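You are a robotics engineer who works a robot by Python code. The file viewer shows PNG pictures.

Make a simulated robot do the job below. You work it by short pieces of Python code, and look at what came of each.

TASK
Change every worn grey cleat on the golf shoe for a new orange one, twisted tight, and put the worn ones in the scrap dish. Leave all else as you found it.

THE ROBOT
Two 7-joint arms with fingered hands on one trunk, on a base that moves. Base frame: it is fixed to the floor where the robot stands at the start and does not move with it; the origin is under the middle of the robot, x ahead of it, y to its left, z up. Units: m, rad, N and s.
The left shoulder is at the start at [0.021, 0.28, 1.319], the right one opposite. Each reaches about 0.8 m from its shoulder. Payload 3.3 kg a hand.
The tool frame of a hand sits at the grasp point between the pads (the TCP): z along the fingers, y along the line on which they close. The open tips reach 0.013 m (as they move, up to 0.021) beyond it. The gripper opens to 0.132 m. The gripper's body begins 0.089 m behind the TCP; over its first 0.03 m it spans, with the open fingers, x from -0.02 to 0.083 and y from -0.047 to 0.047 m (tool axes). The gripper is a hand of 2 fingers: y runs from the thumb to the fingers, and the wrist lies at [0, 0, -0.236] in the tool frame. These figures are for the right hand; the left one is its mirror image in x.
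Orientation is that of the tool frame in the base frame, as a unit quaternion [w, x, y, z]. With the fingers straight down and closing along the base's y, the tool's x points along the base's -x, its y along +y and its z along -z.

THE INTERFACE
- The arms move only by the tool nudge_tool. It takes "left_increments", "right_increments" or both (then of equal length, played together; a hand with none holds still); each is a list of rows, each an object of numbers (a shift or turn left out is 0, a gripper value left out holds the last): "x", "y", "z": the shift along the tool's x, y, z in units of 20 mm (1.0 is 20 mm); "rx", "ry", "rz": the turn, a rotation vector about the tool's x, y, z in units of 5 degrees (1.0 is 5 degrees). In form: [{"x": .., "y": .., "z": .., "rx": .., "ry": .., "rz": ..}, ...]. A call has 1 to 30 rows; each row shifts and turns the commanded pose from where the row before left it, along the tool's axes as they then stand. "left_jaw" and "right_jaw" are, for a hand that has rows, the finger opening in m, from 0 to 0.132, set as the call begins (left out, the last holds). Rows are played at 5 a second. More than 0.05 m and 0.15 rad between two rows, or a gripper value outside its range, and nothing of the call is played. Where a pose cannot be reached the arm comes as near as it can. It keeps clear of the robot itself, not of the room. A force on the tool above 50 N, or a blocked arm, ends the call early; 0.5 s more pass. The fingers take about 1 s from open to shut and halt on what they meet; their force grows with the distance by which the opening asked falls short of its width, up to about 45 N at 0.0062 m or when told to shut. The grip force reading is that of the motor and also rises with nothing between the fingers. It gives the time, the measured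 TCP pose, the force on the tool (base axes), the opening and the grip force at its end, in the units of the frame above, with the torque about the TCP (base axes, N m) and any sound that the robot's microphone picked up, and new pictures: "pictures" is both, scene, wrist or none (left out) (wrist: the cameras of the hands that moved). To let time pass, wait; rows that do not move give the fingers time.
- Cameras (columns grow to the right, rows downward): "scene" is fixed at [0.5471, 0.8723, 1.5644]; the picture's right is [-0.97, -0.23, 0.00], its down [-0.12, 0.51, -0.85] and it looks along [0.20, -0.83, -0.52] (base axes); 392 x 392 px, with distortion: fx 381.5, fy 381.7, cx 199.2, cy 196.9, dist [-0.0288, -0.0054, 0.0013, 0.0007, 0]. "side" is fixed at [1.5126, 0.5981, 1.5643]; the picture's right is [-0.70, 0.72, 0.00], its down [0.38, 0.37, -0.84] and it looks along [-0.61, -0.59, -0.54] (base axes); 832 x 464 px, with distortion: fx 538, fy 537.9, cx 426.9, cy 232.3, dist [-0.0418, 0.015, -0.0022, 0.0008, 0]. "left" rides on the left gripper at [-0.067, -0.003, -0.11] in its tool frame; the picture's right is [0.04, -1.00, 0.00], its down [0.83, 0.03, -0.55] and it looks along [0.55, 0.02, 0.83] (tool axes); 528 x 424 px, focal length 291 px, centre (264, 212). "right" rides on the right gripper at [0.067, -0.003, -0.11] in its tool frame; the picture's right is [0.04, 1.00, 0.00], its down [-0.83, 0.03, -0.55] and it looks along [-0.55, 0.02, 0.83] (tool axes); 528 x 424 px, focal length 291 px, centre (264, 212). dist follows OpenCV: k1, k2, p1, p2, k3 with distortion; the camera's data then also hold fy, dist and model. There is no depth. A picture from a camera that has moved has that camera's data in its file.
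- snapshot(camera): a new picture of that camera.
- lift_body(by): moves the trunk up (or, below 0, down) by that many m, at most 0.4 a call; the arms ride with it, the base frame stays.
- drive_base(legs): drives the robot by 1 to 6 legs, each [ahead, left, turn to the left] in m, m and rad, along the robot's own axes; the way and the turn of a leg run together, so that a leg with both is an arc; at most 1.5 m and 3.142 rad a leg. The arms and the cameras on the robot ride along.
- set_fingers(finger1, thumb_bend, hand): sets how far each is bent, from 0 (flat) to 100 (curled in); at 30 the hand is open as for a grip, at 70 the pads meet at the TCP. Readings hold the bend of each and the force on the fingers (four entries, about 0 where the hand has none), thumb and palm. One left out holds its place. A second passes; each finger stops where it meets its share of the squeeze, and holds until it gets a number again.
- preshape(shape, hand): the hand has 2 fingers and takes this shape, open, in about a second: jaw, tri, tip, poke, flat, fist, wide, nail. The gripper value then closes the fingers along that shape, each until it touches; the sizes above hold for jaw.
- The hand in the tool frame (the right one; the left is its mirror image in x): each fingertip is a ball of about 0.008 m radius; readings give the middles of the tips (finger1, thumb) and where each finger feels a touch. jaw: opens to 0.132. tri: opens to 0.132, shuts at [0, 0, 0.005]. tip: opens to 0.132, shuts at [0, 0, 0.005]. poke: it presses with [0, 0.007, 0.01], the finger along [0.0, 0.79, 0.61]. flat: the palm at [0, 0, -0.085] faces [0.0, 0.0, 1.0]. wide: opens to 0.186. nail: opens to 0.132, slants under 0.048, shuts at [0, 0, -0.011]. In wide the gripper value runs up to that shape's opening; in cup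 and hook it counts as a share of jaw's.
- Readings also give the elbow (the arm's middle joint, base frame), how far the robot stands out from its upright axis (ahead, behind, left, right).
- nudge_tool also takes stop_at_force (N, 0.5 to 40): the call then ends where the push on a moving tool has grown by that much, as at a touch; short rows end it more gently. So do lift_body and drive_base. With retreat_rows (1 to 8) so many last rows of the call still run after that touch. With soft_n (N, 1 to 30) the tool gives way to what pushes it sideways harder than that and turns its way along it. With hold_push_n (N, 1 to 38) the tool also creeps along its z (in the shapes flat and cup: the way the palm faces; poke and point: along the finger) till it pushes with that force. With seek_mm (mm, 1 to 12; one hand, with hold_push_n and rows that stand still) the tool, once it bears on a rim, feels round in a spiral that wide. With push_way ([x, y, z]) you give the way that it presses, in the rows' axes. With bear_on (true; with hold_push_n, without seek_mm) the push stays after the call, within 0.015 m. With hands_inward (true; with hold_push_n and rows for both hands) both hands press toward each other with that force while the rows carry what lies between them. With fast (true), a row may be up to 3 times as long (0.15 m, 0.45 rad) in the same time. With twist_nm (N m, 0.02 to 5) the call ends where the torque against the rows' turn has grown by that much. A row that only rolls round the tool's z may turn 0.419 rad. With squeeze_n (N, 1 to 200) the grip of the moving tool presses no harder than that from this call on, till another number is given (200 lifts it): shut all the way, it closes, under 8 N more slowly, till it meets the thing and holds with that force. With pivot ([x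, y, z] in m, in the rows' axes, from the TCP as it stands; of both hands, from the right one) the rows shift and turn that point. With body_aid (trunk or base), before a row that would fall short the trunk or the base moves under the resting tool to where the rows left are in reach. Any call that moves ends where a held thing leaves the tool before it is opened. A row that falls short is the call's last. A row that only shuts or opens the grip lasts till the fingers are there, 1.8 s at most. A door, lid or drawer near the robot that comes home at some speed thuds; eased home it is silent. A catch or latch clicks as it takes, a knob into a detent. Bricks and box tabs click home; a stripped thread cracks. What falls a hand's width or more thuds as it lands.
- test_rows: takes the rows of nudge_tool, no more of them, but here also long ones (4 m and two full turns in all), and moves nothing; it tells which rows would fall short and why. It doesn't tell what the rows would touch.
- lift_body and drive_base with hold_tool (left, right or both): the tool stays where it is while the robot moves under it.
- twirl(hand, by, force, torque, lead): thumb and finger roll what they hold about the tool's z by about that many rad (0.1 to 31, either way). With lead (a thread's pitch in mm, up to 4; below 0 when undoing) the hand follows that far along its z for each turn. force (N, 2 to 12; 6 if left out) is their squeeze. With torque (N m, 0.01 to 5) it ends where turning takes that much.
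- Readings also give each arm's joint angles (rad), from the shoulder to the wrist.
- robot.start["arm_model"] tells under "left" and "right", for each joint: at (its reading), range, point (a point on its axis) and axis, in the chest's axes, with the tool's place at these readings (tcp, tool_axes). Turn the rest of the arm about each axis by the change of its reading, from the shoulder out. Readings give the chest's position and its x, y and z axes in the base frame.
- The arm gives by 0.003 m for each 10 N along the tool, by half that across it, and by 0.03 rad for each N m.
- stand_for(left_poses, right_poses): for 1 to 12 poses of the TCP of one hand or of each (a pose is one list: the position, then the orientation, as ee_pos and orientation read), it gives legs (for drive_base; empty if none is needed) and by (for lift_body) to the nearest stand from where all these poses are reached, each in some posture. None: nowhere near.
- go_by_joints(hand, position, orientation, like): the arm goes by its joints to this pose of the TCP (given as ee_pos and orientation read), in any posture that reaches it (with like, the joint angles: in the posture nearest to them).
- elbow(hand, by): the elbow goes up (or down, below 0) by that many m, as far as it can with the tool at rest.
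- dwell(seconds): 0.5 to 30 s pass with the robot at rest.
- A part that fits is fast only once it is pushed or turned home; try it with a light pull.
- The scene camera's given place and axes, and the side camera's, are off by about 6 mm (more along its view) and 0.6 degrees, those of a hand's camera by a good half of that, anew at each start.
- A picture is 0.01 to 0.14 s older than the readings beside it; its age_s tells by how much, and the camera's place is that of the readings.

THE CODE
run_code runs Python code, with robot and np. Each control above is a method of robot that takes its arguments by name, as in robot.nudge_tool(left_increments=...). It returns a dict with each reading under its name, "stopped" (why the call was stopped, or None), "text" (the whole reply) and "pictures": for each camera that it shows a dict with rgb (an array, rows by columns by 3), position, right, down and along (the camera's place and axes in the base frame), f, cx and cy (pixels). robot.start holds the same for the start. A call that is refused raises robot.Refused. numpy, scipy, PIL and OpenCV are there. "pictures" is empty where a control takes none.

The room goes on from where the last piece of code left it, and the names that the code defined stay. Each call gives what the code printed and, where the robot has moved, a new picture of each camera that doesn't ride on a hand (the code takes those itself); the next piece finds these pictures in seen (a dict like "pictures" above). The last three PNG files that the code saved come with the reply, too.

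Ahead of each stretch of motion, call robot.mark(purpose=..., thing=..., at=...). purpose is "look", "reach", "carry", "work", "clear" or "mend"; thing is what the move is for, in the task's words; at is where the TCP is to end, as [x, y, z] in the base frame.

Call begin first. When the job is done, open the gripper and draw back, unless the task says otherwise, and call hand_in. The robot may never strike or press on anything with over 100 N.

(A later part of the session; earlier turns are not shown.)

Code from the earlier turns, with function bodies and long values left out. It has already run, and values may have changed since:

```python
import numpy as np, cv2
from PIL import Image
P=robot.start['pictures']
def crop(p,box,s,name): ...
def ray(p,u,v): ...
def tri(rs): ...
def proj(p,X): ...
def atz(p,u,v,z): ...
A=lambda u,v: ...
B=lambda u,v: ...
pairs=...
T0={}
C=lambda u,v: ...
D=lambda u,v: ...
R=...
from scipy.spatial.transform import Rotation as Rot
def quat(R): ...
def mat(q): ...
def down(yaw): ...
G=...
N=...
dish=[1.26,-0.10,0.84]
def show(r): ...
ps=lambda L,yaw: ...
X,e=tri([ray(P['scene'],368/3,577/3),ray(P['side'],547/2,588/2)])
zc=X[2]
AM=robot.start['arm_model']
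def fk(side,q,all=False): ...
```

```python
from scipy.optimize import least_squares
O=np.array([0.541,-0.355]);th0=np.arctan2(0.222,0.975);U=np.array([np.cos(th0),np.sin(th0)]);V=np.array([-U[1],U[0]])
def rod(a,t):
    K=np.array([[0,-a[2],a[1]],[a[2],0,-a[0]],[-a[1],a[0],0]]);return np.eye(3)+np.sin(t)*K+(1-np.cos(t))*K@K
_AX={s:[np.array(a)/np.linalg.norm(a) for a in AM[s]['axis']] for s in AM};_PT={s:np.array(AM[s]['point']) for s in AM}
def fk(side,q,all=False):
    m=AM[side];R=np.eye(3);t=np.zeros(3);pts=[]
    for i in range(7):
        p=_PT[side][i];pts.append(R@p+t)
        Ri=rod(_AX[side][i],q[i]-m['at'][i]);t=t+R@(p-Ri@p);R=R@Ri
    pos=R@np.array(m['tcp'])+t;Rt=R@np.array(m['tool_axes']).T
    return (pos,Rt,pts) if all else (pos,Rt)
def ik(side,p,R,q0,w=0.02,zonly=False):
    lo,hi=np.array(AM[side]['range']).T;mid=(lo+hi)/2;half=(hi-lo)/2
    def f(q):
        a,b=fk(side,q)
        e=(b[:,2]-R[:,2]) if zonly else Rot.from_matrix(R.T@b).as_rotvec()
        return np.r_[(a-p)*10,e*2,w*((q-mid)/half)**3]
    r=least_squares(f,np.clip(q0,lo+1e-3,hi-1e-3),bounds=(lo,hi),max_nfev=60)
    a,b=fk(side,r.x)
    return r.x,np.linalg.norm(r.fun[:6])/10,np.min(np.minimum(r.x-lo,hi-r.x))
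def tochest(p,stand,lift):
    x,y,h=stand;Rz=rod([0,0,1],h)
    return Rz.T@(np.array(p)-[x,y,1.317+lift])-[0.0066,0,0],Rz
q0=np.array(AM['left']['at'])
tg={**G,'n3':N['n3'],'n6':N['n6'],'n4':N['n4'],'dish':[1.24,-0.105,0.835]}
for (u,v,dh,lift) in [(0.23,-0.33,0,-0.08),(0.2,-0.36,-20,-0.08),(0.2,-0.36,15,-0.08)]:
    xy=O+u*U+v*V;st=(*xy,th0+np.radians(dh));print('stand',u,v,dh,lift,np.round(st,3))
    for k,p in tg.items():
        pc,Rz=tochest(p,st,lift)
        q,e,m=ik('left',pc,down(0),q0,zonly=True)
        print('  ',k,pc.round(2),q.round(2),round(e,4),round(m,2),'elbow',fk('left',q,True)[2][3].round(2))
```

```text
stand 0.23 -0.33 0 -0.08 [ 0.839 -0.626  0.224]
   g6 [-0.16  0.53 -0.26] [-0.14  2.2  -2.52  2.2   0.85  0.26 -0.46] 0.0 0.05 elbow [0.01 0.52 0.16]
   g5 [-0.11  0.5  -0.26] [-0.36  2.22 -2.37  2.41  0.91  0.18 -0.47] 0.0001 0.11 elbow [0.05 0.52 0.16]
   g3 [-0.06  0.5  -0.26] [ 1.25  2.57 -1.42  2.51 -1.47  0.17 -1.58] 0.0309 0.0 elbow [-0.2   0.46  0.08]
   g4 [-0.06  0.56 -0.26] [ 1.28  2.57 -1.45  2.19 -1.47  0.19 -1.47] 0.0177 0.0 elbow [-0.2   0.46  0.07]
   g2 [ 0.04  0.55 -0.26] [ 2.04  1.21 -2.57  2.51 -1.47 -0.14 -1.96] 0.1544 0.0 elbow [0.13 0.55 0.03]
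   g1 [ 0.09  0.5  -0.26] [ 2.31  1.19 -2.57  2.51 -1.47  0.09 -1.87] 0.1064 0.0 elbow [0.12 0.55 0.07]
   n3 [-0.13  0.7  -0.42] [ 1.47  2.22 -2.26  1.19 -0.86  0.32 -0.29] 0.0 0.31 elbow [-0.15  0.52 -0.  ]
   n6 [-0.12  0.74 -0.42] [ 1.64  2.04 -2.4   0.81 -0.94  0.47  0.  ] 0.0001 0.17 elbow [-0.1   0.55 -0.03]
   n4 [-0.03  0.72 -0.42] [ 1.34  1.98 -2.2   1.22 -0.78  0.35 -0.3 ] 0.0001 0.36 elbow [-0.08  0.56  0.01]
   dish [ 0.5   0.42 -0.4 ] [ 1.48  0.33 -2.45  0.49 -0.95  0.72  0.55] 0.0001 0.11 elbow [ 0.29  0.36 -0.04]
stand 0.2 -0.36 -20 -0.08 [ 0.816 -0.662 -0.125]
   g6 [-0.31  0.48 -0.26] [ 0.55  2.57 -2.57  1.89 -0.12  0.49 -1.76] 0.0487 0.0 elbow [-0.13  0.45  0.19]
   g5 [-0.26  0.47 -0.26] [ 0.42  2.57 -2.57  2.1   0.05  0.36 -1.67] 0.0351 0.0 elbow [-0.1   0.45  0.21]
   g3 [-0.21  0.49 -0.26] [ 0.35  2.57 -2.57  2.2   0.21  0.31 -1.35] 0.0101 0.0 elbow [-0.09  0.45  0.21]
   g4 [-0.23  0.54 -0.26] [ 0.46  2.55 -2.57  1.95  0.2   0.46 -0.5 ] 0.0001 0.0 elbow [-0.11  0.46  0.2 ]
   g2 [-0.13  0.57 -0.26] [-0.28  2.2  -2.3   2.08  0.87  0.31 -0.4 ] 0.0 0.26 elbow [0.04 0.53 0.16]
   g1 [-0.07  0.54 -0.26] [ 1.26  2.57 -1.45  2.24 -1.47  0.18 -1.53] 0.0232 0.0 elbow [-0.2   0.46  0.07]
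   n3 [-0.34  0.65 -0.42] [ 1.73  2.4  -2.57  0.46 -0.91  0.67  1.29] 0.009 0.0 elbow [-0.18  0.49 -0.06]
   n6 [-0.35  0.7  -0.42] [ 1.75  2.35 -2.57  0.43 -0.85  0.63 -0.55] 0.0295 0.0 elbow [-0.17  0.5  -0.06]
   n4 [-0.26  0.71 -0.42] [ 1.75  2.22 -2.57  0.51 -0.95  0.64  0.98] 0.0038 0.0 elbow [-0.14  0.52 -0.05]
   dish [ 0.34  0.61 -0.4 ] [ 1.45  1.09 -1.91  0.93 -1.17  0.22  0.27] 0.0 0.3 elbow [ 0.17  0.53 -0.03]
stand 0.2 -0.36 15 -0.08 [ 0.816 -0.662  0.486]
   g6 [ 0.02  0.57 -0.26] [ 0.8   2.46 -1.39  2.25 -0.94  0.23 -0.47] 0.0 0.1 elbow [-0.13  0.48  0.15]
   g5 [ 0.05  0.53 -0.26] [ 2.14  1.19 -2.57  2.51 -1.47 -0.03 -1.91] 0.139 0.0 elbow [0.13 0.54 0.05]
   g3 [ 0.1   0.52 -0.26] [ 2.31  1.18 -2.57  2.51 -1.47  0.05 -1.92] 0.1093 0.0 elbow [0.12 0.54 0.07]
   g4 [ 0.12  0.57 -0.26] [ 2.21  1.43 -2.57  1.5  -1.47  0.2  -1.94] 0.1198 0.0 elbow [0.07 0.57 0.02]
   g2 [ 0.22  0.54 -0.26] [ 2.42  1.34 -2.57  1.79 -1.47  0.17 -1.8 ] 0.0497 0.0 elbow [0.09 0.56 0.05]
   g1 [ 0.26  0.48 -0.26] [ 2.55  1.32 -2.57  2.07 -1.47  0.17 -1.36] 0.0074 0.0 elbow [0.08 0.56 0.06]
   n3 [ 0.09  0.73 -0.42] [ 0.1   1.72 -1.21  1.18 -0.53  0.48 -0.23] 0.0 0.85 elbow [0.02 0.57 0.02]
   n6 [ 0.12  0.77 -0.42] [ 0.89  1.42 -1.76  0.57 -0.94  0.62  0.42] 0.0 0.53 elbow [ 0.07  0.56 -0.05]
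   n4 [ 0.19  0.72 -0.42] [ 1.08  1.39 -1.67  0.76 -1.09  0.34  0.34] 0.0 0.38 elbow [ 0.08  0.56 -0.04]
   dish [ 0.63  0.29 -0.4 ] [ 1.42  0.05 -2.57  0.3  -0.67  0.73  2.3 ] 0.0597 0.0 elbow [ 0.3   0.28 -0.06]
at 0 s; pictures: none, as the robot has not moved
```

```python
def zero_axes(side):
    m=AM[side];R=np.eye(3);out=[]
    for i in range(7):
        out.append(R@_AX[side][i]);R=R@rod(_AX[side][i],-m['at'][i])
    return np.array(out)
for s in AM: print(s,zero_axes(s).round(2).tolist())
ZA={s:np.round(zero_axes(s)) for s in AM}
def aik(side,p,R,n=72):
    "all swivel solutions (chest frame); returns array of q"
    sg=1 if side=='left' else -1
    S=np.array([0.0146,0.2802*sg,0.0009]);E0=np.array([0.029,0,-0.291]);F0=np.array([-0.027,0,-0.269])
    W=np.array(p)-R[:,2]*0.2365-S;d=np.linalg.norm(W);ax=ZA[side]
    qs=np.linspace(0.2,2.7,200);ds=[np.linalg.norm(E0+rod(ax[3],t)@F0) for t in qs] if not hasattr(aik,'ds') else aik.ds
    aik.ds=ds
    if d>max(ds) or d<min(ds): return np.zeros((0,7))
    q4=np.interp(d,ds[::-1],qs[::-1]);R4=rod(ax[3],q4);w0=E0+R4@F0
    a=np.cross(w0,W);Ra=rod(a/np.linalg.norm(a),np.arctan2(np.linalg.norm(a),w0@W))
    Rs=Rot.from_rotvec(np.outer(np.linspace(0,2*np.pi,n,endpoint=False),W/d))*Rot.from_matrix(Ra)
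    e=Rs.as_euler('YXZ');sgn=np.array([ax[0][1],ax[1][0],ax[2][2]])
    e2=np.stack([e[:,0]+np.pi,np.pi-e[:,1],e[:,2]+np.pi],1)
    Rt0=np.round(fk(side,np.zeros(7))[1])
    Rw=(Rs*Rot.from_matrix(R4)).inv()*Rot.from_matrix(R@Rt0.T)
    k=int(np.argmax(abs(ax[5])));w=Rw.as_euler('ZXZ' if k==0 else 'ZYZ');sw=np.array([ax[4][2],ax[5][k],ax[6][2]])
    w2=np.stack([w[:,0]+np.pi,-w[:,1],w[:,2]+np.pi],1)
    out=[]
    for ee in(e,e2):
        for ww in(w,w2): out.append(np.c_[ee*sgn,np.full(n,q4),ww*sw])
    Q=np.vstack(out);return (Q+np.pi)%(2*np.pi)-np.pi
def margins(side,Q):
    lo,hi=np.array(AM[side]['range']).T
    return np.minimum(Q-lo,hi-Q)
def best(side,p,R):
    Q=aik(side,p,R)
    if len(Q)==0: return -9,None
    M=margins(side,Q)[:,:6].min(1);i=M.argmax();return M[i],Q[i]
import warnings;warnings.filterwarnings('ignore')
m,q=best('left',[0.4,0.3,-0.3],down(0));print(m,q,fk('left',q))
m,q=best('right',[0.4,-0.3,-0.3],down(0));print(m,q,fk('right',q))
for z in(-0.25,-0.34,-0.42,-0.5):
    print('z',z,' y:',np.arange(0.8,-0.21,-0.1).round(1))
    for x in np.arange(0.6,-0.41,-0.1):
        print('%5.1f'%x,' '.join(('%5.2f'%m if (m:=best('left',[x,y,z],down(0))[0])>0 else '    .') for y in np.arange(0.8,-0.21,-0.1)))
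```

```text
left [[0.0, -1.0, 0.0], [1.0, 0.0, 0.0], [-0.0, -0.0, 1.0], [-0.0, -1.0, -0.0], [1.0, -0.0, 0.0], [0.0, -1.0, -0.0], [-0.0, -0.0, 1.0]]
right [[0.0, -1.0, 0.0], [-1.0, 0.0, -0.0], [0.0, -0.0, -1.0], [0.0, -1.0, 0.0], [-1.0, 0.0, -0.0], [0.0, -1.0, 0.0], [0.0, -0.0, -1.0]]
0.6921106500451384 [ 1.63347208  0.89057421 -1.87315537  1.80519419  0.         -1.31501935
  2.4820777 ] (array([ 0.61616703,  0.39689227, -0.08056337]), array([[-0.36227263, -0.1940243 ,  0.91162545],
       [ 0.69678794,  0.59322641,  0.40315538],
       [-0.61902682,  0.781305  , -0.07971123]]))
0.6921106500451384 [ 1.63347208  0.89057421 -1.87315537  1.80519419  0.         -1.31501935
 -0.65951495] (array([ 0.61622428, -0.39692364, -0.08043444]), array([[-0.36228867,  0.19431597,  0.91156809],
       [-0.69679346,  0.59309258, -0.40335333],
       [-0.61902525, -0.78133388, -0.07947457]]))
z -0.25  y: [ 0.8  0.7  0.6  0.5  0.4  0.3  0.2  0.1  0.  -0.1 -0.2]
  0.6     .     .     .     .     .     .     .     .     .     .     .
  0.5     .     .     .  0.58  0.59  0.63  0.62  0.52  0.06     .     .
  0.4     .     .  0.59  0.57  0.57  0.62  0.66  0.67  0.41     .     .
  0.3     .  0.69  0.74  0.56  0.34  0.24  0.28  0.46  0.47  0.11     .
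  0.2  0.56  0.75  0.61  0.24     .     .     .  0.13  0.39  0.07     .
  0.1  0.75  0.83  0.43  0.04     .     .     .     .  0.19     .     .
  0.0  0.74  0.84  0.38     .     .     .     .     .     .     .     .
 -0.1  0.62  0.77  0.47  0.08     .     .     .     .  0.01     .     .
 -0.2  0.22  0.64  0.66  0.33  0.07     .  0.01  0.03  0.01  0.03     .
 -0.3     .  0.51  0.51  0.49  0.45  0.36  0.17  0.03  0.01  0.01     .
 -0.4     .     .  0.53  0.55  0.47  0.28  0.03  0.02  0.01     .     .
z -0.34  y: [ 0.8  0.7  0.6  0.5  0.4  0.3  0.2  0.1  0.  -0.1 -0.2]
  0.6     .     .     .     .     .     .     .     .     .     .     .
  0.5     .     .     .  0.70  0.74  0.72  0.70  0.49     .     .     .
  0.4     .     .  0.75  0.74  0.71  0.70  0.72  0.69  0.39     .     .
  0.3     .  0.77  0.75  0.63  0.41  0.31  0.36  0.53  0.46  0.11     .
  0.2  0.29  0.81  0.67  0.32  0.07     .  0.00  0.21  0.41  0.09     .
  0.1  0.77  0.67  0.50  0.12     .     .     .     .  0.26  0.00     .
  0.0  0.77  0.74  0.45  0.07     .     .     .     .  0.11     .     .
 -0.1  0.70  0.86  0.54  0.17     .     .     .  0.04  0.16  0.03     .
 -0.2     .  0.84  0.75  0.40     .  0.05  0.10  0.19  0.15  0.11     .
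 -0.3     .  0.73  0.77  0.74  0.52  0.43  0.22  0.19  0.17  0.07     .
 -0.4     .     .  0.47  0.52  0.43  0.24  0.20  0.18  0.19     .     .
z -0.42  y: [ 0.8  0.7  0.6  0.5  0.4  0.3  0.2  0.1  0.  -0.1 -0.2]
  0.6     .     .     .     .     .     .     .     .     .     .     .
  0.5     .     .     .     .  0.82  0.81  0.70  0.37     .     .     .
  0.4     .     .  0.81  0.90  0.86  0.81  0.77  0.67  0.34     .     .
  0.3     .  0.73  0.98  0.78  0.56  0.47  0.51  0.68  0.45  0.08     .
  0.2     .  0.97  0.82  0.47  0.24  0.14  0.18  0.37  0.44  0.11     .
  0.1  0.42  0.78  0.65  0.29  0.03     .     .  0.18  0.33  0.09     .
  0.0  0.56  0.72  0.60  0.24     .     .     .  0.12  0.23  0.06     .
 -0.1     .  0.75  0.68  0.33  0.08     .  0.02  0.22  0.30  0.10     .
 -0.2     .  0.58  0.61  0.27  0.33  0.23  0.27  0.32  0.30  0.11     .
 -0.3     .  0.47  0.75  0.75  0.62  0.47  0.40  0.32  0.31  0.04     .
 -0.4     .     .  0.30  0.42  0.34  0.37  0.36  0.34  0.21     .     .
z -0.5  y: [ 0.8  0.7  0.6  0.5  0.4  0.3  0.2  0.1  0.  -0.1 -0.2]
  0.6     .     .     .     .     .     .     .     .     .     .     .
  0.5     .     .     .     .     .  0.54  0.41     .     .     .     .
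  0.4     .     .     .  0.98  0.96  0.90  0.85  0.59  0.20     .     .
  0.3     .     .  1.09  1.01  0.79  0.70  0.74  0.73  0.40     .     .
  0.2     .  0.85  1.05  0.71  0.49  0.40  0.44  0.60  0.46  0.10     .
  0.1     .  1.03  0.88  0.53  0.31  0.21  0.25  0.43  0.42  0.12     .
  0.0     .  0.73  0.83  0.49  0.26  0.15  0.20  0.38  0.36  0.12     .
 -0.1     .  0.79  0.48  0.49  0.35  0.25  0.29  0.47  0.44  0.11     .
 -0.2     .  0.65  0.60  0.66  0.56  0.47  0.51  0.51  0.45  0.08     .
 -0.3     .     .  0.56  0.58  0.58  0.56  0.54  0.51  0.36     .     .
 -0.4     .     .     .  0.37  0.40  0.42  0.43  0.39     .     .     .
at 0 s; pictures: none, as the robot has not moved
```

```python
import time
def brod(a,t):
    K=np.array([[0,-a[2],a[1]],[a[2],0,-a[0]],[-a[1],a[0],0]]);return np.eye(3)+np.sin(t)[:,None,None]*K+(1-np.cos(t))[:,None,None]*(K@K)
def bfk(side,Q):
    m=AM[side];n=len(Q);R=np.tile(np.eye(3),(n,1,1));t=np.zeros((n,3));pts=[];axs=[]
    for i in range(7):
        p=_PT[side][i];pts.append(R@p+t);axs.append(R@_AX[side][i])
        Ri=brod(_AX[side][i],Q[:,i]-m['at'][i]);t=t+np.einsum('nij,nj->ni',R,p-Ri@p);R=R@Ri
    return R@np.array(m['tcp'])+t,R@np.array(m['tool_axes']).T,np.stack(pts,1),np.stack(axs,1)
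def bik(side,Pt,Zt,Q,it=60):
    lo,hi=np.array(AM[side]['range']).T;Q=Q.copy()
    for k in range(it):
        p,R,pts,axs=bfk(side,Q);z=R[:,:,2]
        Jp=np.cross(axs,p[:,None]-pts).transpose(0,2,1);Jz=0.3*np.cross(axs,z[:,None]).transpose(0,2,1)
        J=np.concatenate([Jp,Jz],1);e=np.c_[Pt-p,0.3*(Zt-z)]
        Ji=J.transpose(0,2,1)@np.linalg.inv(J@J.transpose(0,2,1)+np.eye(6)*(1e-3 if k<it-10 else 1e-5))
        g=np.exp(-(Q-lo)/0.25)-np.exp(-(hi-Q)/0.25);g[:,6]=0
        g*=0.25 if k<it-8 else 0
        dq=np.einsum('nij,nj->ni',Ji,e-np.einsum('nij,nj->ni',J,g))+g
        dq*=np.minimum(1,0.4/(abs(dq).max(1)+1e-9))[:,None];Q=np.clip(Q+dq,lo,hi)
    p,R,pts,axs=bfk(side,Q)
    err=np.linalg.norm(np.c_[Pt-p,0.3*(Zt-R[:,:,2])],axis=1)
    return Q,err,np.minimum(Q-lo,hi-Q)[:,:6].min(1),pts[:,3]
seeds=np.array([[2.0,0.3,-2.2,1.2,-1.2,0.9,0],[1.0,1.2,-1.6,1.3,-1,0.4,0],[0.2,1.8,-1.4,1.6,0,0.3,0],[0.8,0.3,-0.2,0.9,0,-1.5,0],[0,1.0,0.8,1.0,0.5,-1.2,0],[-0.5,1.6,-1.3,1.8,0.6,0.3,0],[1.2,0.8,-0.8,1.2,-0.6,-0.8,0]])
xs=np.arange(-0.4,0.66,0.05);ys=np.arange(-0.2,0.91,0.05);zs=[-0.25,-0.34,-0.42,-0.5]
t=time.time();MAP={}
for z in zs:
    Pt=np.array([[x,y,z] for x in xs for y in ys]);n=len(Pt)
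    Q,err,m,el=bik('left',np.repeat(Pt,len(seeds),0),np.tile([0,0,-1.],(n*len(seeds),1)),np.tile(seeds,(n,1)))
    m=np.where(err<0.001,m,-1).reshape(n,-1);MAP[z]=(m.max(1).reshape(len(xs),len(ys)),Q.reshape(n,-1,7)[np.arange(n),m.argmax(1)].reshape(len(xs),len(ys),7))
    print('z',z);print('      '+' '.join('%4d'%round(y*100) for y in ys[::-1]))
    for i in range(len(xs))[::-1]:
        print('%5.2f'%xs[i],' '.join(('%4d'%(100*v) if v>=0 else '   .') for v in MAP[z][0][i,::-1]))
print(time.time()-t)
```

```text
.    .    .    .    .    .    .    .   39   34   34   34   31   19    .    .    .    .    .    .    .
 0.50    .    .    .    .    .    .    .    .   32   31   28   30   31   32   33   24   16    5    .    .    .    .    .
 0.45    .    .    .    .    .    .   34   31   26   28   30   32   33   35   36   36   31   12    .    .    .    .    .
 0.40    .    .    .    .    .   32   25   24   25   27   29   31   34   36   38   39   39   25    6    .    .    .    .
 0.35    .    .    .    .   33   23   20   20   21   23   26   29   33   36   39   41   41   30   13    .    .    .    .
 0.30    .    .    .   38   23   24   36   40   38   32   24   27   31   34   38   42   43   31   15    .    .    .    .
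 0.25    .    .    .   34   32   55   60   59   49   34   23   16   12   12   17   26   38   28   13    .    .    .    .
 0.20    .    .   29   31   65   63   61   51   34   18    6    .    .    .    .    8   21   21    7    .    .    .    .
 0.15    .    .   29   69   64   62   58   40   21    4    .    .    .    .    .    .    7   10    .    .    .    .    .
 0.10    .    .   49   71   62   55   50   31   12    .    .    .    .    .    .    .    .    .    .    .    .    .    .
 0.05    .    .   78   66   54   45   39   26    7    .    .    .    .    .    .    .    .    .    .    .    .    .    .
-0.00    .    .   79   61   49   40   34   25    6    .    .    .    .    .    .    .    .    .    .    .    .    .    .
-0.05    .    .   49   65   55   46   41   28    9    .    .    .    .    .    .    .    .    .    .    .    .    .    .
-0.10    .    .   29   49   47   54   52   35   16    0    .    .    .    .    .    .    .    .    .    .    .    .    .
-0.15    .    .   36   37   31   32   35   34   28   10    .    .    .    .    .    .    .    .    .    .    .    .    .
-0.20    .    .    .   17   26   18   14    8    2    .    .    .    .    .    .    .    .    .    .    .    .    .    .
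-0.25    .    .    .   18   24    9    3    .    .    .    .    .    .    .    .    .    .    .    .    .    .    .    .
-0.30    .    .    .    .   18    5    .    .    .    .    .    .    .    .    .    .    .    .    .    .    .    .    .
-0.35    .    .    .    .    .   10    0    .    .    .    .    .    .    .    .    .    .    .    .    .    .    .    .
-0.40    .    .    .    .    .    .    .    4    .    .    .    .    .    .    .    .    .    .    .    .    .    .    .
z -0.42
        90   85   80   75   70   65   60   55   50   45   40   35   30   25   20   15   10    5    0   -5  -10  -15  -20
 0.65    .    .    .    .    .    .    .    .    .    .    .    .    .    .    .    .    .    .    .    .    .    .    .
 0.60    .    .    .    .    .    .    .    .    .    .    .    .    .    .    .    .    .    .    .    .    .    .    .
 0.55    .    .    .    .    .    .    .    .    .    .    .    .    .    .    .    .    .    .    .    .    .    .    .
 0.50    .    .    .    .    .    .    .    .    .   48   47   44   35   35   39   28   16    .    .    .    .    .    .
 0.45    .    .    .    .    .    .    .   47   38   38   38   38   39   39   38   37   26   11    .    .    .    .    .
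 0.40    .    .    .    .    .    .   49   38   38   38   38   39   39   40   40   39   38   22    1    .    .    .    .
 0.35    .    .    .    .    .   51   38   37   37   37   37   38   38   39   40   40   39   29   11    .    .    .    .
 0.30    .    .    .    .   48   39   37   36   36   35   35   36   37   38   39   40   39   30   14    2    .    .    .
 0.25    .    .    .   45   42   39   38   37   35   34   33   34   31   32   36   39   38   27   13    6    .    .    .
 0.20    .    .    .   39   43   45   65   61   44   36   26   18   14   14   19   28   36   21    8    1    .    .    .
 0.15    .    .    .   50   78   78   74   56   39   24   12    3    0    1    5   14   24   11    0    .    2    .    .
 0.10    .    .   42   76   82   74   68   48   30   15    2    .    .    .    .    4    8    .    .    .    4    .    .
 0.05    .    .   48   86   74   66   61   42   25   10    .    .    .    .    .    0    .    .    .    .    2    .    .
-0.00    .    .   55   83   72   65   60   41   24    9    .    .    .    .    .    .    .    .    .    .    2    .    .
-0.05    .    .   47   79   77   70   63   44   27   12    0    .    .    .    .    1    .    .    .    .    3    .    .
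-0.10    .    .   18   42   66   68   69   51   34   19    7    .    .    .    0    .    .    .    .    .    3    .    .
-0.15    .    .    .   37   40   52   56   54   46   31   19    6    0    .    .    .    .    .    .    0    0    .    .
-0.20    .    .    .   38   27   30   34   33   29   20   11    4    0    .    .    .    .    .    .    3    .    .    .
-0.25    .    .    .    .   35   17   19   19   16   12    7    2    0    .    .    .    .    .    1    5    .    .    .
-0.30    .    .    .    .    6   26   15   11    9    7    4    1    0    .    .    .    .    0    7    .    .    .    .
-0.35    .    .    .    .    .    .   12   16    7    4    2    0    .    .    .    .    2    9    3    .    .    .    .
-0.40    .    .    .    .    .    .    .    .    2    6    5    2    .    .    2    6    4    0    .    .    .    .    .
z -0.5
        90   85   80   75   70   65   60   55   50   45   40   35   30   25   20   15   10    5    0   -5  -10  -15  -20
 0.65    .    .    .    .    .    .    .    .    .    .    .    .    .    .    .    .    .    .    .    .    .    .    .
 0.60    .    .    .    .    .    .    .    .    .    .    .    .    .    .    .    .    .    .    .    .    .    .    .
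 0.55    .    .    .    .    .    .    .    .    .    .    .    .    .    .    .    .    .    .    .    .    .    .    .
 0.50    .    .    .    .    .    .    .    .    .    .    .   44   47   40   30    .    .    .    .    .    .    .    .
 0.45    .    .    .    .    .    .    .    .   50   56   49   47   45   44   43   36   22    6    .    .    .    .    .
 0.40    .    .    .    .    .    .    .   56   51   50   49   47   46   45   43   41   33   19    4    .    .    .    .
 0.35    .    .    .    .    .    .   54   54   53   51   50   48   46   45   43   42   39   26   10    .    .    .    .
 0.30    .    .    .    .    .   55   58   57   56   53   51   48   46   44   42   41   38   30   15    2    .    .    .
 0.25    .    .    .    .   60   64   64   63   60   57   53   49   45   42   40   39   37   30   22    9    .    .    .
 0.20    .    .    .    .   68   73   73   72   69   61   52   45   43   40   37   36   33   27   25   15    .    .    .
 0.15    .    .    .   48   81   84   85   79   63   50   40   34   30   31   33   31   28   22   23   21    4    .    .
 0.10    .    .    .   60   99   98   88   69   54   41   31   24   21   22   25   31   25   23   23   25    8    .    .
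 0.05    .    .    .   72  100   92   83   65   49   36   26   20   16   17   20   28   27   23   22   25   10    .    .
-0.00    .    .    .   74   96   91   82   64   48   35   25   18   15   16   19   27   27   23   22   25   11    .    .
-0.05    .    .    .   65   85   84   85   67   51   38   28   22   19   19   23   30   26   23   22   25    9    .    .
-0.10    .    .    .   55   76   77   77   74   58   45   36   29   26   26   30   27   24   22   23   23    6    .    .
-0.15    .    .    .    .   50   64   68   69   68   57   47   38   27   23   23   22   21   21   24   18    1    .    .
-0.20    .    .    .    .   41   45   52   54   52   46   39   31   23   18   18   18   20   22   25   11    .    .    .
-0.25    .    .    .    .   18   31   38   41   40   36   31   25   21   17   16   18   21   25   17    4    .    .    .
-0.30    .    .    .    .    .   11   17   28   30   30   26   22   19   16   13   15   19   19   13    .    .    .    .
-0.35    .    .    .    .    .    .    2    7   19   20   20   18   16   14   13   12   12   17    6    .    .    .    .
-0.40    .    .    .    .    .    .    .    0    .    8   12   13   13   13   13   15   17    2    .    .    .    .    .
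7.273198843002319
at 0 s; pictures: none, as the robot has not moved
```

```python
from scipy.interpolate import RegularGridInterpolator as RGI
MM=np.stack([np.maximum(MAP[z][0],-0.3) for z in zs[::-1]],2);F=RGI((xs,ys,zs[::-1]),MM,bounds_error=False,fill_value=-1)
ang=np.linspace(0,np.pi/2,6)
fp=np.vstack([np.c_[sx*(0.19+0.07*np.cos(ang)),sy*(0.19+0.07*np.sin(ang))] for sx in(1,-1) for sy in(1,-1)]+[np.array([[.28,.06],[.28,-.06],[-.28,.06],[-.28,-.06],[.06,.28],[-.06,.28],[.06,-.28],[-.06,-.28]])])
def touv(p): d=np.array(p)[:2]-O;return np.array([d@U,d@V,p[2]])
TG=np.array([touv(p) for p in list(G.values())+list(N.values())]);DU=touv([1.25,-0.10,0.835]);print(TG.round(3),DU)
res=[]
for sidev in('R','L'):
  for dh in range(-60,240,5) if sidev=='R' else range(-240,60,5):
    h=np.radians(dh);R2=np.array([[np.cos(h),-np.sin(h)],[np.sin(h),np.cos(h)]]);f=fp@R2.T
    for gap in np.arange(0.04,0.2,0.02):
      v=-f[:,1].max()-gap if sidev=='R' else 0.548-f[:,1].min()+gap
      for u in np.arange(-0.1,0.9,0.02):
        if sidev=='R' and u+f[:,0].max()>0.573-0.04: continue
        for lift in(0,-0.04,-0.08):
          for arm,sg in(('left',1),('right',-1)):
            c=(TG[:,:2]-[u,v])@R2-[0.0066,0];c[:,1]*=sg
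            m=F(np.c_[c,np.clip(TG[:,2]-1.317-lift,-0.5,-0.25)])
            d=(DU[:2]-[u,v])@R2-[0.021,0.28*sg]
            res.append((m.min(),np.linalg.norm(d),sidev,arm,dh,round(u,2),round(v,3),lift,m[:6].min(),m[6:].min()))
for lim in(0.5,0.55,0.6,0.65):
    print(lim)
    for r in sorted([r for r in res if r[1]<lim],key=lambda r:-r[0])[:5]: print('  ',[round(float(a),3) if not isinstance(a,str) else a for a in r])
```

```text
[[0.081 0.196 0.975]
 [0.122 0.168 0.975]
 [0.174 0.166 0.975]
 [0.173 0.226 0.975]
 [0.281 0.22  0.975]
 [0.329 0.171 0.975]
 [0.108 0.368 0.818]
 [0.119 0.412 0.818]
 [0.151 0.356 0.818]
 [0.163 0.4   0.818]
 [0.194 0.345 0.818]
 [0.206 0.388 0.818]] [0.74791903 0.09123115 0.835     ]
0.5
   [-0.032, 0.483, 'R', 'left', -5.0, 0.24, -0.324, 0.0, -0.032, 0.109]
   [-0.049, 0.496, 'R', 'left', -5.0, 0.24, -0.364, -0.04, -0.049, -0.035]
   [-0.071, 0.496, 'R', 'left', -5.0, 0.24, -0.364, -0.08, -0.071, 0.215]
   [-0.092, 0.489, 'R', 'left', -5.0, 0.24, -0.344, -0.04, -0.092, 0.099]
   [-0.139, 0.483, 'R', 'left', -5.0, 0.24, -0.324, -0.04, -0.139, 0.225]
0.55
   [0.183, 0.546, 'R', 'right', 165.0, 0.18, -0.363, -0.04, 0.183, 0.221]
   [0.171, 0.542, 'R', 'left', 0.0, 0.22, -0.38, -0.08, 0.172, 0.171]
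   [0.17, 0.52, 'R', 'right', 165.0, 0.2, -0.343, 0.0, 0.17, 0.217]
   [0.152, 0.535, 'R', 'left', 0.0, 0.22, -0.36, -0.04, 0.152, 0.206]
   [0.138, 0.534, 'R', 'left', 5.0, 0.24, -0.344, 0.0, 0.138, 0.387]
0.6
   [0.257, 0.596, 'L', 'left', -180.0, 0.44, 0.868, 0.0, 0.257, 0.533]
   [0.247, 0.596, 'L', 'left', -175.0, 0.42, 0.872, -0.04, 0.247, 0.442]
   [0.244, 0.596, 'L', 'left', -175.0, 0.42, 0.872, 0.0, 0.244, 0.516]
   [0.243, 0.596, 'L', 'left', -180.0, 0.44, 0.868, -0.04, 0.243, 0.447]
   [0.231, 0.593, 'L', 'left', -185.0, 0.48, 0.872, 0.0, 0.231, 0.547]
0.65
   [0.429, 0.65, 'L', 'left', -190.0, 0.42, 0.877, 0.0, 0.429, 0.632]
   [0.396, 0.638, 'L', 'left', -190.0, 0.44, 0.877, -0.04, 0.396, 0.534]
   [0.375, 0.638, 'L', 'left', -190.0, 0.44, 0.877, 0.0, 0.375, 0.65]
   [0.374, 0.643, 'L', 'left', -180.0, 0.36, 0.868, -0.04, 0.374, 0.448]
   [0.367, 0.65, 'L', 'left', -190.0, 0.42, 0.877, -0.04, 0.367, 0.516]
at 0 s; pictures: none, as the robot has not moved
```

```python
cands=[(dh,u,gap,lift) for dh in(0,5,10,15,20,30,40) for u in(0.18,0.21,0.24) for gap in(0.04,0.07,0.10) for lift in(0.04,0,-0.04)]
rowsP=[];rowsZ=[];meta=[]
tsel=TG[[0,1,2,4,5,6,7,11]]
for dh,u,gap,lift in cands:
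    h=np.radians(dh);R2=np.array([[np.cos(h),-np.sin(h)],[np.sin(h),np.cos(h)]]);f=fp@R2.T
    v=-f[:,1].max()-gap
    if u+f[:,0].max()>0.573-0.04: continue
    c=(tsel[:,:2]-[u,v])@R2-[0.0066,0]
    d=(DU[:2]-[u,v])@R2-[0.0066,0];dd=d-[0.0146,0.28];dn=dd/np.linalg.norm(dd)
    rowsP+=list(np.c_[c,tsel[:,2]-1.317-lift])+[np.r_[d,0.835-1.317-lift]]*2
    rowsZ+=[[0,0,-1.]]*len(c)+[np.r_[dn*np.sin(a),-np.cos(a)] for a in(0.4,0.75)]
    meta.append((dh,u,round(v,3),lift,round(np.linalg.norm(dd),3)))
sd=seeds[:3];Pt=np.array(rowsP);Zt=np.array(rowsZ);n=len(Pt)
Q,err,m,el=bik('left',np.repeat(Pt,3,0),np.repeat(Zt,3,0),np.tile(sd,(n,1)))
m=np.where(err<0.001,m,-1).reshape(n,3).max(1).reshape(len(meta),-1)
sc=np.minimum(m[:,:8].min(1),m[:,8:].max(1)+0.15)
for i in np.argsort(-sc)[:20]: print(meta[i],m[i].round(2))
for n_,uv in {'vac nose':((325/3,490/3),(385/2,545/2)),'vac handle':((355/3,345/3),(200/2,390/2)),'boot top':((192/3,378/3),(155/2,497/2)),'box':((155/3,475/3),(262/2,615/2))}.items():
    X,e=tri([ray(P['scene'],*uv[0]),ray(P['side'],*uv[1])]);print(n_,X.round(3),touv(X).round(3),np.round(e,3))
```

```text
(15, 0.18, np.float64(-0.373), -0.04, np.float64(0.648)) [ 0.26  0.19  0.2   0.52  0.46  0.79  0.35  0.45 -1.    0.42]
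(15, 0.21, np.float64(-0.373), -0.04, np.float64(0.619)) [ 0.2   0.19  0.18  0.52  0.43  0.89  0.37  0.53 -1.    0.8 ]
(10, 0.18, np.float64(-0.359), 0, np.float64(0.62)) [ 0.31  0.18  0.17  0.51  0.43  0.92  0.4   0.6  -1.    0.5 ]
(10, 0.21, np.float64(-0.359), 0, np.float64(0.591)) [ 0.35  0.2   0.16  0.47  0.35  0.9   0.32  0.67 -1.    0.84]
(0, 0.24, np.float64(-0.32), 0.04, np.float64(0.504)) [0.34 0.27 0.16 0.3  0.15 0.58 0.27 0.85 0.83 1.13]
(0, 0.21, np.float64(-0.35), 0, np.float64(0.541)) [0.35 0.23 0.15 0.36 0.22 0.62 0.36 0.85 0.75 1.15]
(5, 0.21, np.float64(-0.354), 0, np.float64(0.566)) [0.37 0.2  0.14 0.41 0.29 0.88 0.41 0.82 0.53 1.03]
(10, 0.24, np.float64(-0.329), 0.04, np.float64(0.554)) [0.36 0.2  0.14 0.38 0.27 0.88 0.37 0.8  0.45 0.89]
(5, 0.24, np.float64(-0.324), 0.04, np.float64(0.529)) [0.4  0.22 0.14 0.33 0.2  0.81 0.39 0.87 0.68 1.05]
(5, 0.18, np.float64(-0.354), 0, np.float64(0.594)) [ 0.32  0.17  0.14  0.45  0.34  0.93  0.51  0.79 -1.    0.81]
(10, 0.21, np.float64(-0.329), 0.04, np.float64(0.583)) [ 0.31  0.17  0.13  0.42  0.26  0.93  0.48  0.77 -1.    0.62]
(0, 0.18, np.float64(-0.35), 0, np.float64(0.57)) [0.35 0.18 0.13 0.39 0.28 0.8  0.47 0.87 0.5  1.  ]
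(20, 0.21, np.float64(-0.353), -0.04, np.float64(0.638)) [ 0.27  0.13  0.13  0.51  0.42  0.71  0.46  0.57 -1.    0.58]
(0, 0.21, np.float64(-0.32), 0.04, np.float64(0.533)) [0.39 0.2  0.12 0.31 0.2  0.72 0.46 0.9  0.63 1.03]
(10, 0.24, np.float64(-0.359), -0.04, np.float64(0.562)) [0.31 0.18 0.12 0.38 0.24 0.9  0.63 0.88 0.66 1.11]
(5, 0.21, np.float64(-0.324), 0.04, np.float64(0.558)) [0.33 0.17 0.12 0.36 0.26 0.91 0.52 0.87 0.41 0.86]
(0, 0.24, np.float64(-0.35), -0.04, np.float64(0.513)) [0.12 0.23 0.13 0.23 0.13 0.47 0.24 0.82 0.66 0.99]
(5, 0.24, np.float64(-0.354), -0.04, np.float64(0.537)) [0.36 0.19 0.11 0.33 0.17 0.77 0.51 0.95 0.65 1.11]
(10, 0.18, np.float64(-0.359), -0.04, np.float64(0.62)) [ 0.18  0.12  0.11  0.47  0.38  0.92  0.66  0.69 -1.    0.8 ]
(5, 0.18, np.float64(-0.324), 0.04, np.float64(0.587)) [ 0.28  0.14  0.11  0.4   0.32  0.95  0.6   0.84 -1.    0.57]
vac nose [ 1.213 -0.372  0.891] [ 0.651 -0.166  0.891] [0.006 0.006]
vac handle [ 1.275 -0.639  0.997] [ 0.653 -0.44   0.997] [0.008 0.008]
boot top [ 1.388 -0.383  1.03 ] [ 0.82  -0.215  1.03 ] [0.007 0.007]
box [ 1.367 -0.24   0.963] [ 0.831 -0.071  0.963] [0.01 0.01]
at 0 s; pictures: none, as the robot has not moved
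```

```python
hF=th0+np.radians(8);PF=O+0.215*U-0.357*V;P1=O-0.33*U-0.43*V
def arcM(t): return np.array([[np.sin(t)/t,-(1-np.cos(t))/t],[(1-np.cos(t))/t,np.sin(t)/t]])
R2=lambda h:np.array([[np.cos(h),-np.sin(h)],[np.sin(h),np.cos(h)]])
ab=np.linalg.solve(arcM(hF),P1);l2=R2(hF).T@(PF-P1)
def clear(p,h):
    f=(fp@R2(h).T+p-O)@np.c_[U,V]
    f=np.vstack([f]+[ (f[i]*(1-s)+f[j]*s)[None] for i in range(len(f)) for j in range(i) for s in(.25,.5,.75)])
    d1=np.hypot(np.maximum(0,np.maximum(-f[:,0],f[:,0]-0.86)),np.maximum(0,np.maximum(-f[:,1],f[:,1]-0.55))).min()
    d2=np.hypot(np.maximum(0,0.573-f[:,0]),np.maximum(0,f[:,1]+0.02)).min()
    return round(d1,3),round(d2,3)
c1=[clear(arcM(hF*s)@(ab*s),hF*s) for s in np.linspace(0.01,1,10)];c2=[clear(P1+(PF-P1)*s,hF) for s in np.linspace(0,1,8)]
print(ab,l2,np.array(c1)[:,0],np.array(c2).T)
if min(np.min(c1),np.min(c2))>0.04:
    e=PF+R2(hF)@[0.432,0.187]
    robot.mark(purpose='reach',thing='worn grey cleats on the golf shoe',at=[e[0],e[1],1.284])
    r=robot.drive_base(legs=[[float(ab[0]),float(ab[1]),float(hF)],[float(l2[0]),float(l2[1]),0.0]])
    print(r['text']);print(PF,hF)
```

```text
[ 0.15718704 -0.89537647] [ 0.54985573 -0.00355977] [0.156 0.161 0.165 0.16  0.153 0.141 0.138 0.14  0.158 0.204] [[0.204 0.154 0.126 0.114 0.103 0.092 0.082 0.071]
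 [0.617 0.54  0.462 0.384 0.306 0.228 0.15  0.072]]
time_s: 9.2
left_ee_pos: [1.171, -0.3274, 1.2839]
left_orientation: [-0.002, -0.185, 0.983, -0.001]
left_force: [-0.5, -0.3, -1.0]
left_moment: [0.01, 0.0, -0.01]
left_opening: 0.1319
left_grip_force: 0.1
left_shape: jaw
left_bend: [30.0, 30.0]
left_finger forces: [0.0, 0.0, 0.1, 0.1, 0.1, 0.0]
left_fingertips: [[0.0005, 0.0742, 0.0061], [0.0001, -0.0748, 0.0054]]
left_joint angles: [2.485, -0.044, -2.428, 1.072, -1.433, 1.18, -2.377]
left_elbow: [0.9462, -0.3484, 1.5335]
right_ee_pos: [1.3067, -0.6349, 1.1933]
right_orientation: [0.0, -0.186, 0.983, 0.0]
right_force: [0.6, -0.9, 0.5]
right_moment: [0.02, 0.02, 0.0]
right_opening: 0.1318
right_grip_force: 0.2
right_shape: jaw
right_bend: [30.0, 30.0]
right_finger forces: [0.0, 0.0, 0.0, 0.0, 0.0, 0.0]
right_fingertips: [[-0.0001, 0.074, 0.0052], [-0.0001, -0.0749, 0.0056]]
right_joint angles: [2.208, 0.044, -2.051, 1.148, -1.464, 0.747, 0.988]
right_elbow: [1.1799, -0.8129, 1.4816]
trunk travel left (down, up): [-0.6, 0.161]
robot x, y, heading: [0.835, -0.6648, 0.377]
stands out: [0.527, 0.294, 0.341, 0.344]
chest position: [0.8427, -0.6582, 1.3181]
chest axes: [[0.931, 0.3648, -0.0101], [-0.3648, 0.9311, 0.0], [0.0094, 0.0037, 0.9999]]
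[ 0.82989214 -0.65535867] 0.36350187744922857
at 9 s; pictures: scene, side
```

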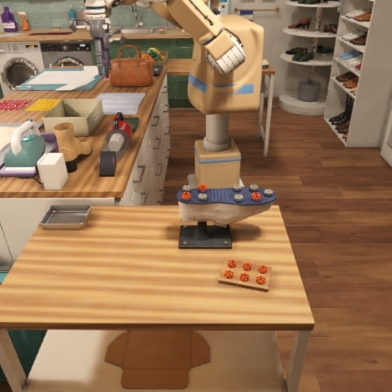

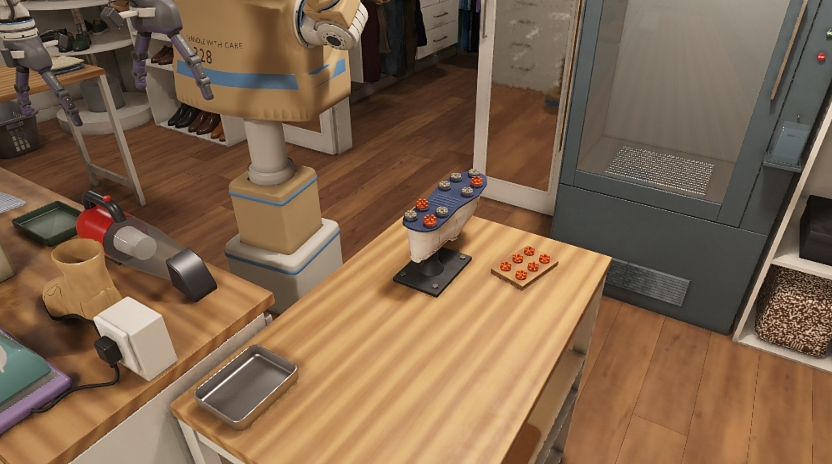

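```python
S=r
def chest(S): return np.array(S['chest position']),np.array(S['chest axes']).T
def yaw_of(R): return np.degrees(np.arctan2(-R[0,1],R[1,1]))
c0,Rc=chest(S)
names=list(G)+list(N)
for dz in(0,0.05):
  Pt=np.array([Rc.T@(np.array({**G,**N}[k])+[0,0,dz]-c0) for k in names]);n=len(Pt)
  Q,err,m,el=bik('left',np.repeat(Pt,3,0),np.tile(Rc.T@[0,0,-1.],(3*n,1)),np.tile(seeds[:3],(n,1)))
  mm=np.where(err<0.001,m,-1).reshape(n,3)
  for i,k in enumerate(names):
    j=3*i+mm[i].argmax();q=Q[j].copy();q[6]=0
    print(k,Pt[i].round(2),q.round(2),mm[i].round(2),'yaw at q7=0:',round(yaw_of(Rc@fk('left',q)[1])),'elbow',(Rc@el[j]+c0).round(2))
q=np.array(S['left_joint angles']);print(yaw_of(Rc@fk('left',q)[1]));q[6]=0;print(yaw_of(Rc@fk('left',q)[1]))
p=robot.snapshot(camera='left');print(p.keys())
Image.fromarray(p['pictures']['left']['rgb']).resize((1056,848),Image.BICUBIC).save('a.png')
Lp0=p['pictures']['left']
```

```text
g6 [-0.06  0.57 -0.34] [-0.18  2.16 -1.89  2.12  0.45  0.09  0.  ] [0.24 0.31 0.39] yaw at q7=0: -150 elbow [ 0.68 -0.15  1.46]
g5 [-0.02  0.54 -0.34] [ 0.57  2.34 -1.85  2.29 -0.36 -0.04  0.  ] [0.23 0.23 0.23] yaw at q7=0: -148 elbow [ 0.57 -0.22  1.47]
g3 [ 0.03  0.53 -0.34] [ 0.71  2.26 -1.65  2.33 -0.64 -0.09  0.  ] [0.18 0.18 0.18] yaw at q7=0: -159 elbow [ 0.57 -0.21  1.44]
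g4 [ 0.04  0.59 -0.34] [ 0.64  2.21 -1.6   2.09 -0.62  0.09  0.  ] [0.35 0.36 0.35] yaw at q7=0: -154 elbow [ 0.58 -0.19  1.44]
g2 [ 0.14  0.57 -0.34] [ 0.64  1.95 -1.2   2.05 -0.97  0.05  0.  ] [0.47 0.46 0.45] yaw at q7=0: -169 elbow [ 0.61 -0.15  1.39]
g1 [ 0.18  0.51 -0.34] [ 0.43  1.82 -0.85  2.17 -1.1  -0.04  0.  ] [0.23 0.34 0.33] yaw at q7=0: 176 elbow [ 0.65 -0.13  1.37]
n3 [-0.    0.74 -0.5 ] [-0.11  1.46 -1.6   0.87  0.17  0.59  0.  ] [0.18 0.83 0.83] yaw at q7=0: -164 elbow [ 0.64 -0.13  1.26]
n6 [ 0.01  0.78 -0.5 ] [ 2.97  2.18 -1.56  0.27 -0.03 -1.24  0.  ] [-1. -1. -1.] yaw at q7=0: 20 elbow [ 0.64 -0.16  1.18]
n2 [ 0.04  0.72 -0.5 ] [ 0.03  1.52 -1.49  1.03 -0.12  0.49  0.  ] [0.19 0.87 0.99] yaw at q7=0: -155 elbow [ 0.65 -0.12  1.28]
n5 [ 0.06  0.76 -0.5 ] [ 0.26  1.34 -1.72  0.57 -0.16  0.77  0.  ] [-1.    0.54  0.52] yaw at q7=0: -154 elbow [ 0.67 -0.13  1.23]
n1 [ 0.08  0.7  -0.5 ] [ 0.11  1.53 -1.36  1.11 -0.35  0.4   0.  ] [0.16 0.91 1.04] yaw at q7=0: -150 elbow [ 0.66 -0.12  1.28]
n4 [ 0.1   0.75 -0.5 ] [ 0.52  1.37 -1.78  0.7  -0.39  0.64  0.  ] [0.67 0.66 0.62] yaw at q7=0: -147 elbow [ 0.69 -0.12  1.24]
g6 [-0.06  0.57 -0.29] [-0.32  2.29 -1.93  2.17  0.6   0.2   0.  ] [0.08 0.14 0.27] yaw at q7=0: -150 elbow [ 0.71 -0.16  1.49]
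g5 [-0.02  0.54 -0.29] [-0.28  2.4  -1.79  2.35  0.43  0.1   0.  ] [0.04 0.06 0.17] yaw at q7=0: -151 elbow [ 0.72 -0.17  1.51]
g3 [ 0.03  0.53 -0.29] [ 0.73  2.42 -1.48  2.4  -0.79  0.06  0.  ] [0.12 0.12 0.12] yaw at q7=0: -161 elbow [ 0.55 -0.24  1.47]
g4 [ 0.04  0.59 -0.29] [ 0.71  2.34 -1.46  2.14 -0.8   0.2   0.  ] [0.22 0.22 0.19] yaw at q7=0: -153 elbow [ 0.56 -0.22  1.46]
g2 [ 0.14  0.57 -0.29] [ 0.44  2.12 -0.99  2.11 -0.91  0.19  0.  ] [0.4 0.4 0.4] yaw at q7=0: -172 elbow [ 0.62 -0.16  1.44]
g1 [ 0.18  0.51 -0.29] [ 0.23  2.03 -0.65  2.24 -0.99  0.12  0.  ] [0.27 0.27 0.27] yaw at q7=0: 173 elbow [ 0.65 -0.14  1.44]
n3 [-0.    0.74 -0.45] [-0.04  1.65 -1.67  1.08  0.18  0.56  0.  ] [0.06 0.72 0.9 ] yaw at q7=0: -164 elbow [ 0.64 -0.12  1.31]
n6 [ 0.01  0.78 -0.45] [-0.06  1.5  -1.55  0.7   0.06  0.8   0.  ] [0.65 0.66 0.67] yaw at q7=0: -161 elbow [ 0.65 -0.12  1.27]
n2 [ 0.04  0.72 -0.45] [ 0.04  1.7  -1.5   1.22 -0.11  0.48  0.  ] [0.32 0.8  0.87] yaw at q7=0: -156 elbow [ 0.65 -0.12  1.33]
n5 [ 0.05  0.76 -0.45] [ 0.4   1.55 -1.69  0.85 -0.35  0.67  0.  ] [0.74 0.81 0.81] yaw at q7=0: -146 elbow [ 0.66 -0.12  1.29]
n1 [ 0.08  0.7  -0.45] [ 0.53  1.69 -1.67  1.28 -0.47  0.37  0.  ] [0.61 0.87 0.86] yaw at q7=0: -147 elbow [ 0.64 -0.12  1.32]
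n4 [ 0.1   0.75 -0.45] [ 0.59  1.54 -1.64  0.91 -0.62  0.54  0.  ] [0.78 0.84 0.8 ] yaw at q7=0: -138 elbow [ 0.67 -0.11  1.29]
21.305405985803258
157.4996910550727
dict_keys(['stopped', 'text', 'taken', 'pictures'])
at 9 s; pictures: a.png
```

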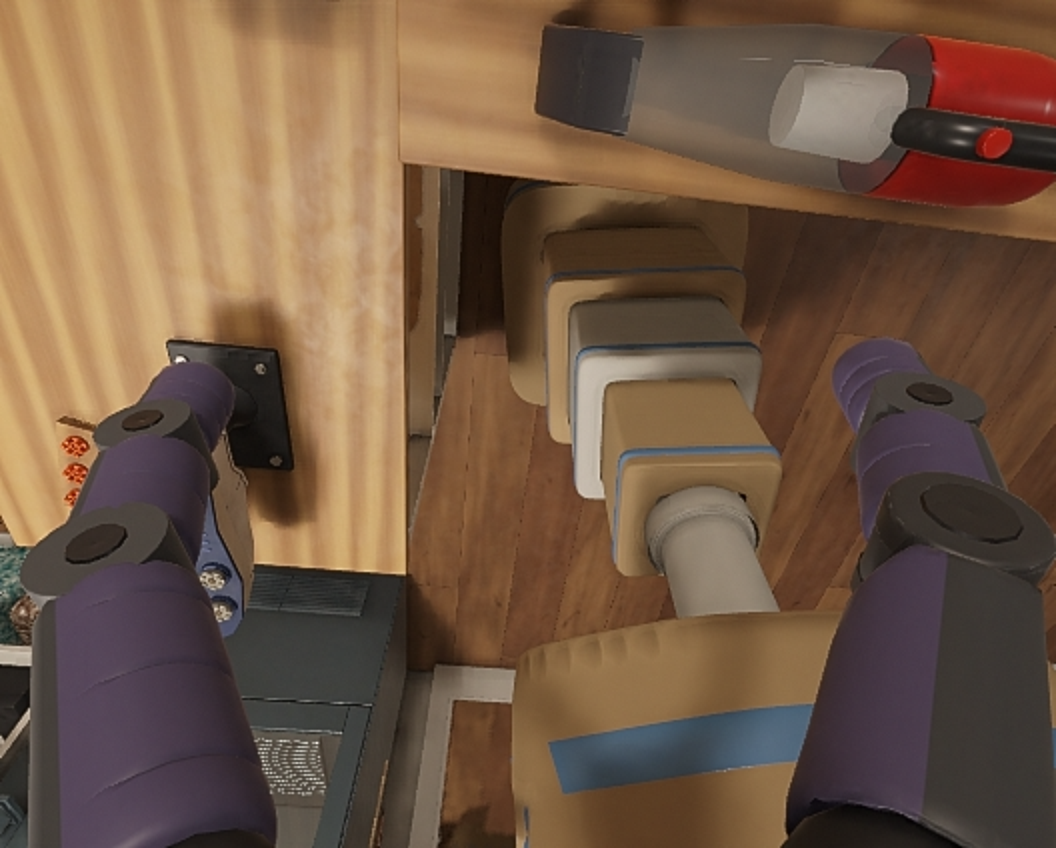

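```python
from scipy.interpolate import CubicSpline, PchipInterpolator
LOG=[];PICS=[]
def pose(): return np.array(S['left_ee_pos']),mat(S['left_orientation'])
def upd(r,quiet=False):
    global S
    S={**S,**{k:v for k,v in r.items()}};LOG.append({k:v for k,v in r.items() if k!='pictures'})
    if not quiet:
        p,R=pose()
        print('t',S['time_s'],'stop',r['stopped'],'pos',p.round(4),'yaw %.1f'%(yaw_of(R)%360),'z',R[:,2].round(3),'F',S['left_force'],'M',S['left_moment'],'open',S['left_opening'],'grip',S['left_grip_force'],'q',np.round(S['left_joint angles'],2))
        std=('time_s','left_','right_','trunk','robot x','stands','chest')
        for l in r['text'].split('\n'):
            if not l.startswith(std): print('   >',l)
    return r
def torows(poses,start=None):
    p,R=pose() if start is None else start;rows=[]
    for p2,R2_ in poses:
        d=R.T@(p2-p)/0.02;w=Rot.from_matrix(R.T@R2_).as_rotvec()/np.radians(5)
        rows.append(dict(x=float(d[0]),y=float(d[1]),z=float(d[2]),rx=float(w[0]),ry=float(w[1]),rz=float(w[2])));p,R=p2,R2_
    return rows
def curyaw():
    "yaw unwrapped by the wrist joint"
    p,R=pose();y=yaw_of(R);ref=185+np.degrees(S['left_joint angles'][6])
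    return y+360*round((ref-y)/360)
def tiltof(R):
    a=np.cross([0,0,-1.],R[:,2]);s=np.linalg.norm(a)
    return a/(s+1e-12)*np.arctan2(s,-R[2,2])
def mk(yaw,tilt=(0,0,0)): return Rot.from_rotvec(tilt).as_matrix()@down(yaw)
def state():
    p,R=pose();t=tiltof(R);y=yaw_of(Rot.from_rotvec(-t).as_matrix()@R);ref=185+np.degrees(S['left_joint angles'][6])
    return np.r_[p,y+360*round((ref-y)/360),t[:2]]
def plan(wps,step=0.04,rstep=0.135,start=None,ease=True):
    "wps: [x,y,z,yaw,(tiltx,tilty)] ; smooth path through them"
    W=np.array([state() if start is None else start]+[list(w)+[0]*(6-len(w)) for w in wps],float)
    cost=lambda D:np.maximum(np.linalg.norm(D[:,:3],axis=1)/step,np.sqrt(np.radians(D[:,3])**2+D[:,4]**2+D[:,5]**2)/rstep)
    s=np.r_[0,np.cumsum(cost(np.diff(W,axis=0))+1e-6)];f=PchipInterpolator(s,W,axis=0)
    ss=np.linspace(0,s[-1],400);D=f(ss);c=np.r_[0,np.cumsum(cost(np.diff(D,axis=0))+1e-9)]
    n=int(np.ceil(c[-1]))+(1 if ease and c[-1]>2 else 0);w=np.ones(n)
    if ease and n>3: w[0]=w[-1]=0.5
    X=f(np.interp(np.cumsum(w)/w.sum()*c[-1],c,ss))
    return [(x[:3],mk(x[3],[x[4],x[5],0])) for x in X]
def go(wps,jaw=None,step=0.04,rstep=0.135,test=True,**kw):
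    rows=torows(plan(wps,step,rstep))
    if jaw is not None: kw['left_jaw']=jaw
    for i in range(0,len(rows),30):
        r=upd(robot.nudge_tool(left_increments=rows[i:i+30],**kw))
        if r['stopped']: break
    return r
def snap(name=None,box=None,s=2):
    p=robot.snapshot(camera='left')['pictures']['left'];p=dict(p);p['tcp'],p['R']=pose();p['tips']=S['left_fingertips'];PICS.append(p)
    if name: crop(p,box or (0,0,528,424),s,name)
    print('pic',len(PICS)-1);return p
Lp0=dict(Lp0);Lp0['tcp'],Lp0['R']=pose();PICS.append(Lp0)
def cw(x,y,z): 
    c0,Rc=chest(S);p=c0+Rc@[x,y,0];return [p[0],p[1],z]
wps=[cw(0.39,0.42,1.2)+[42],[0.835,-0.10,1.09,58]]
rows=torows(plan(wps));print(len(rows));print(robot.test_rows(left_increments=rows)['text'])
```

```text
14
left hand would fall short: row 10, 11, 12, 13, 14 (row 10: joint 3, 5 at its end (1 is at the shoulder); short by 0.008 m and 0.0 rad; another posture of the arm reaches the last pose; with body_aid the robot looks for a place from which the rows are in reach)
left fingertips at the last pose, as now bent (base frame): [[0.771, -0.062, 1.086], [0.897, -0.14, 1.086]]
at 9 s; pictures: scene, side
```

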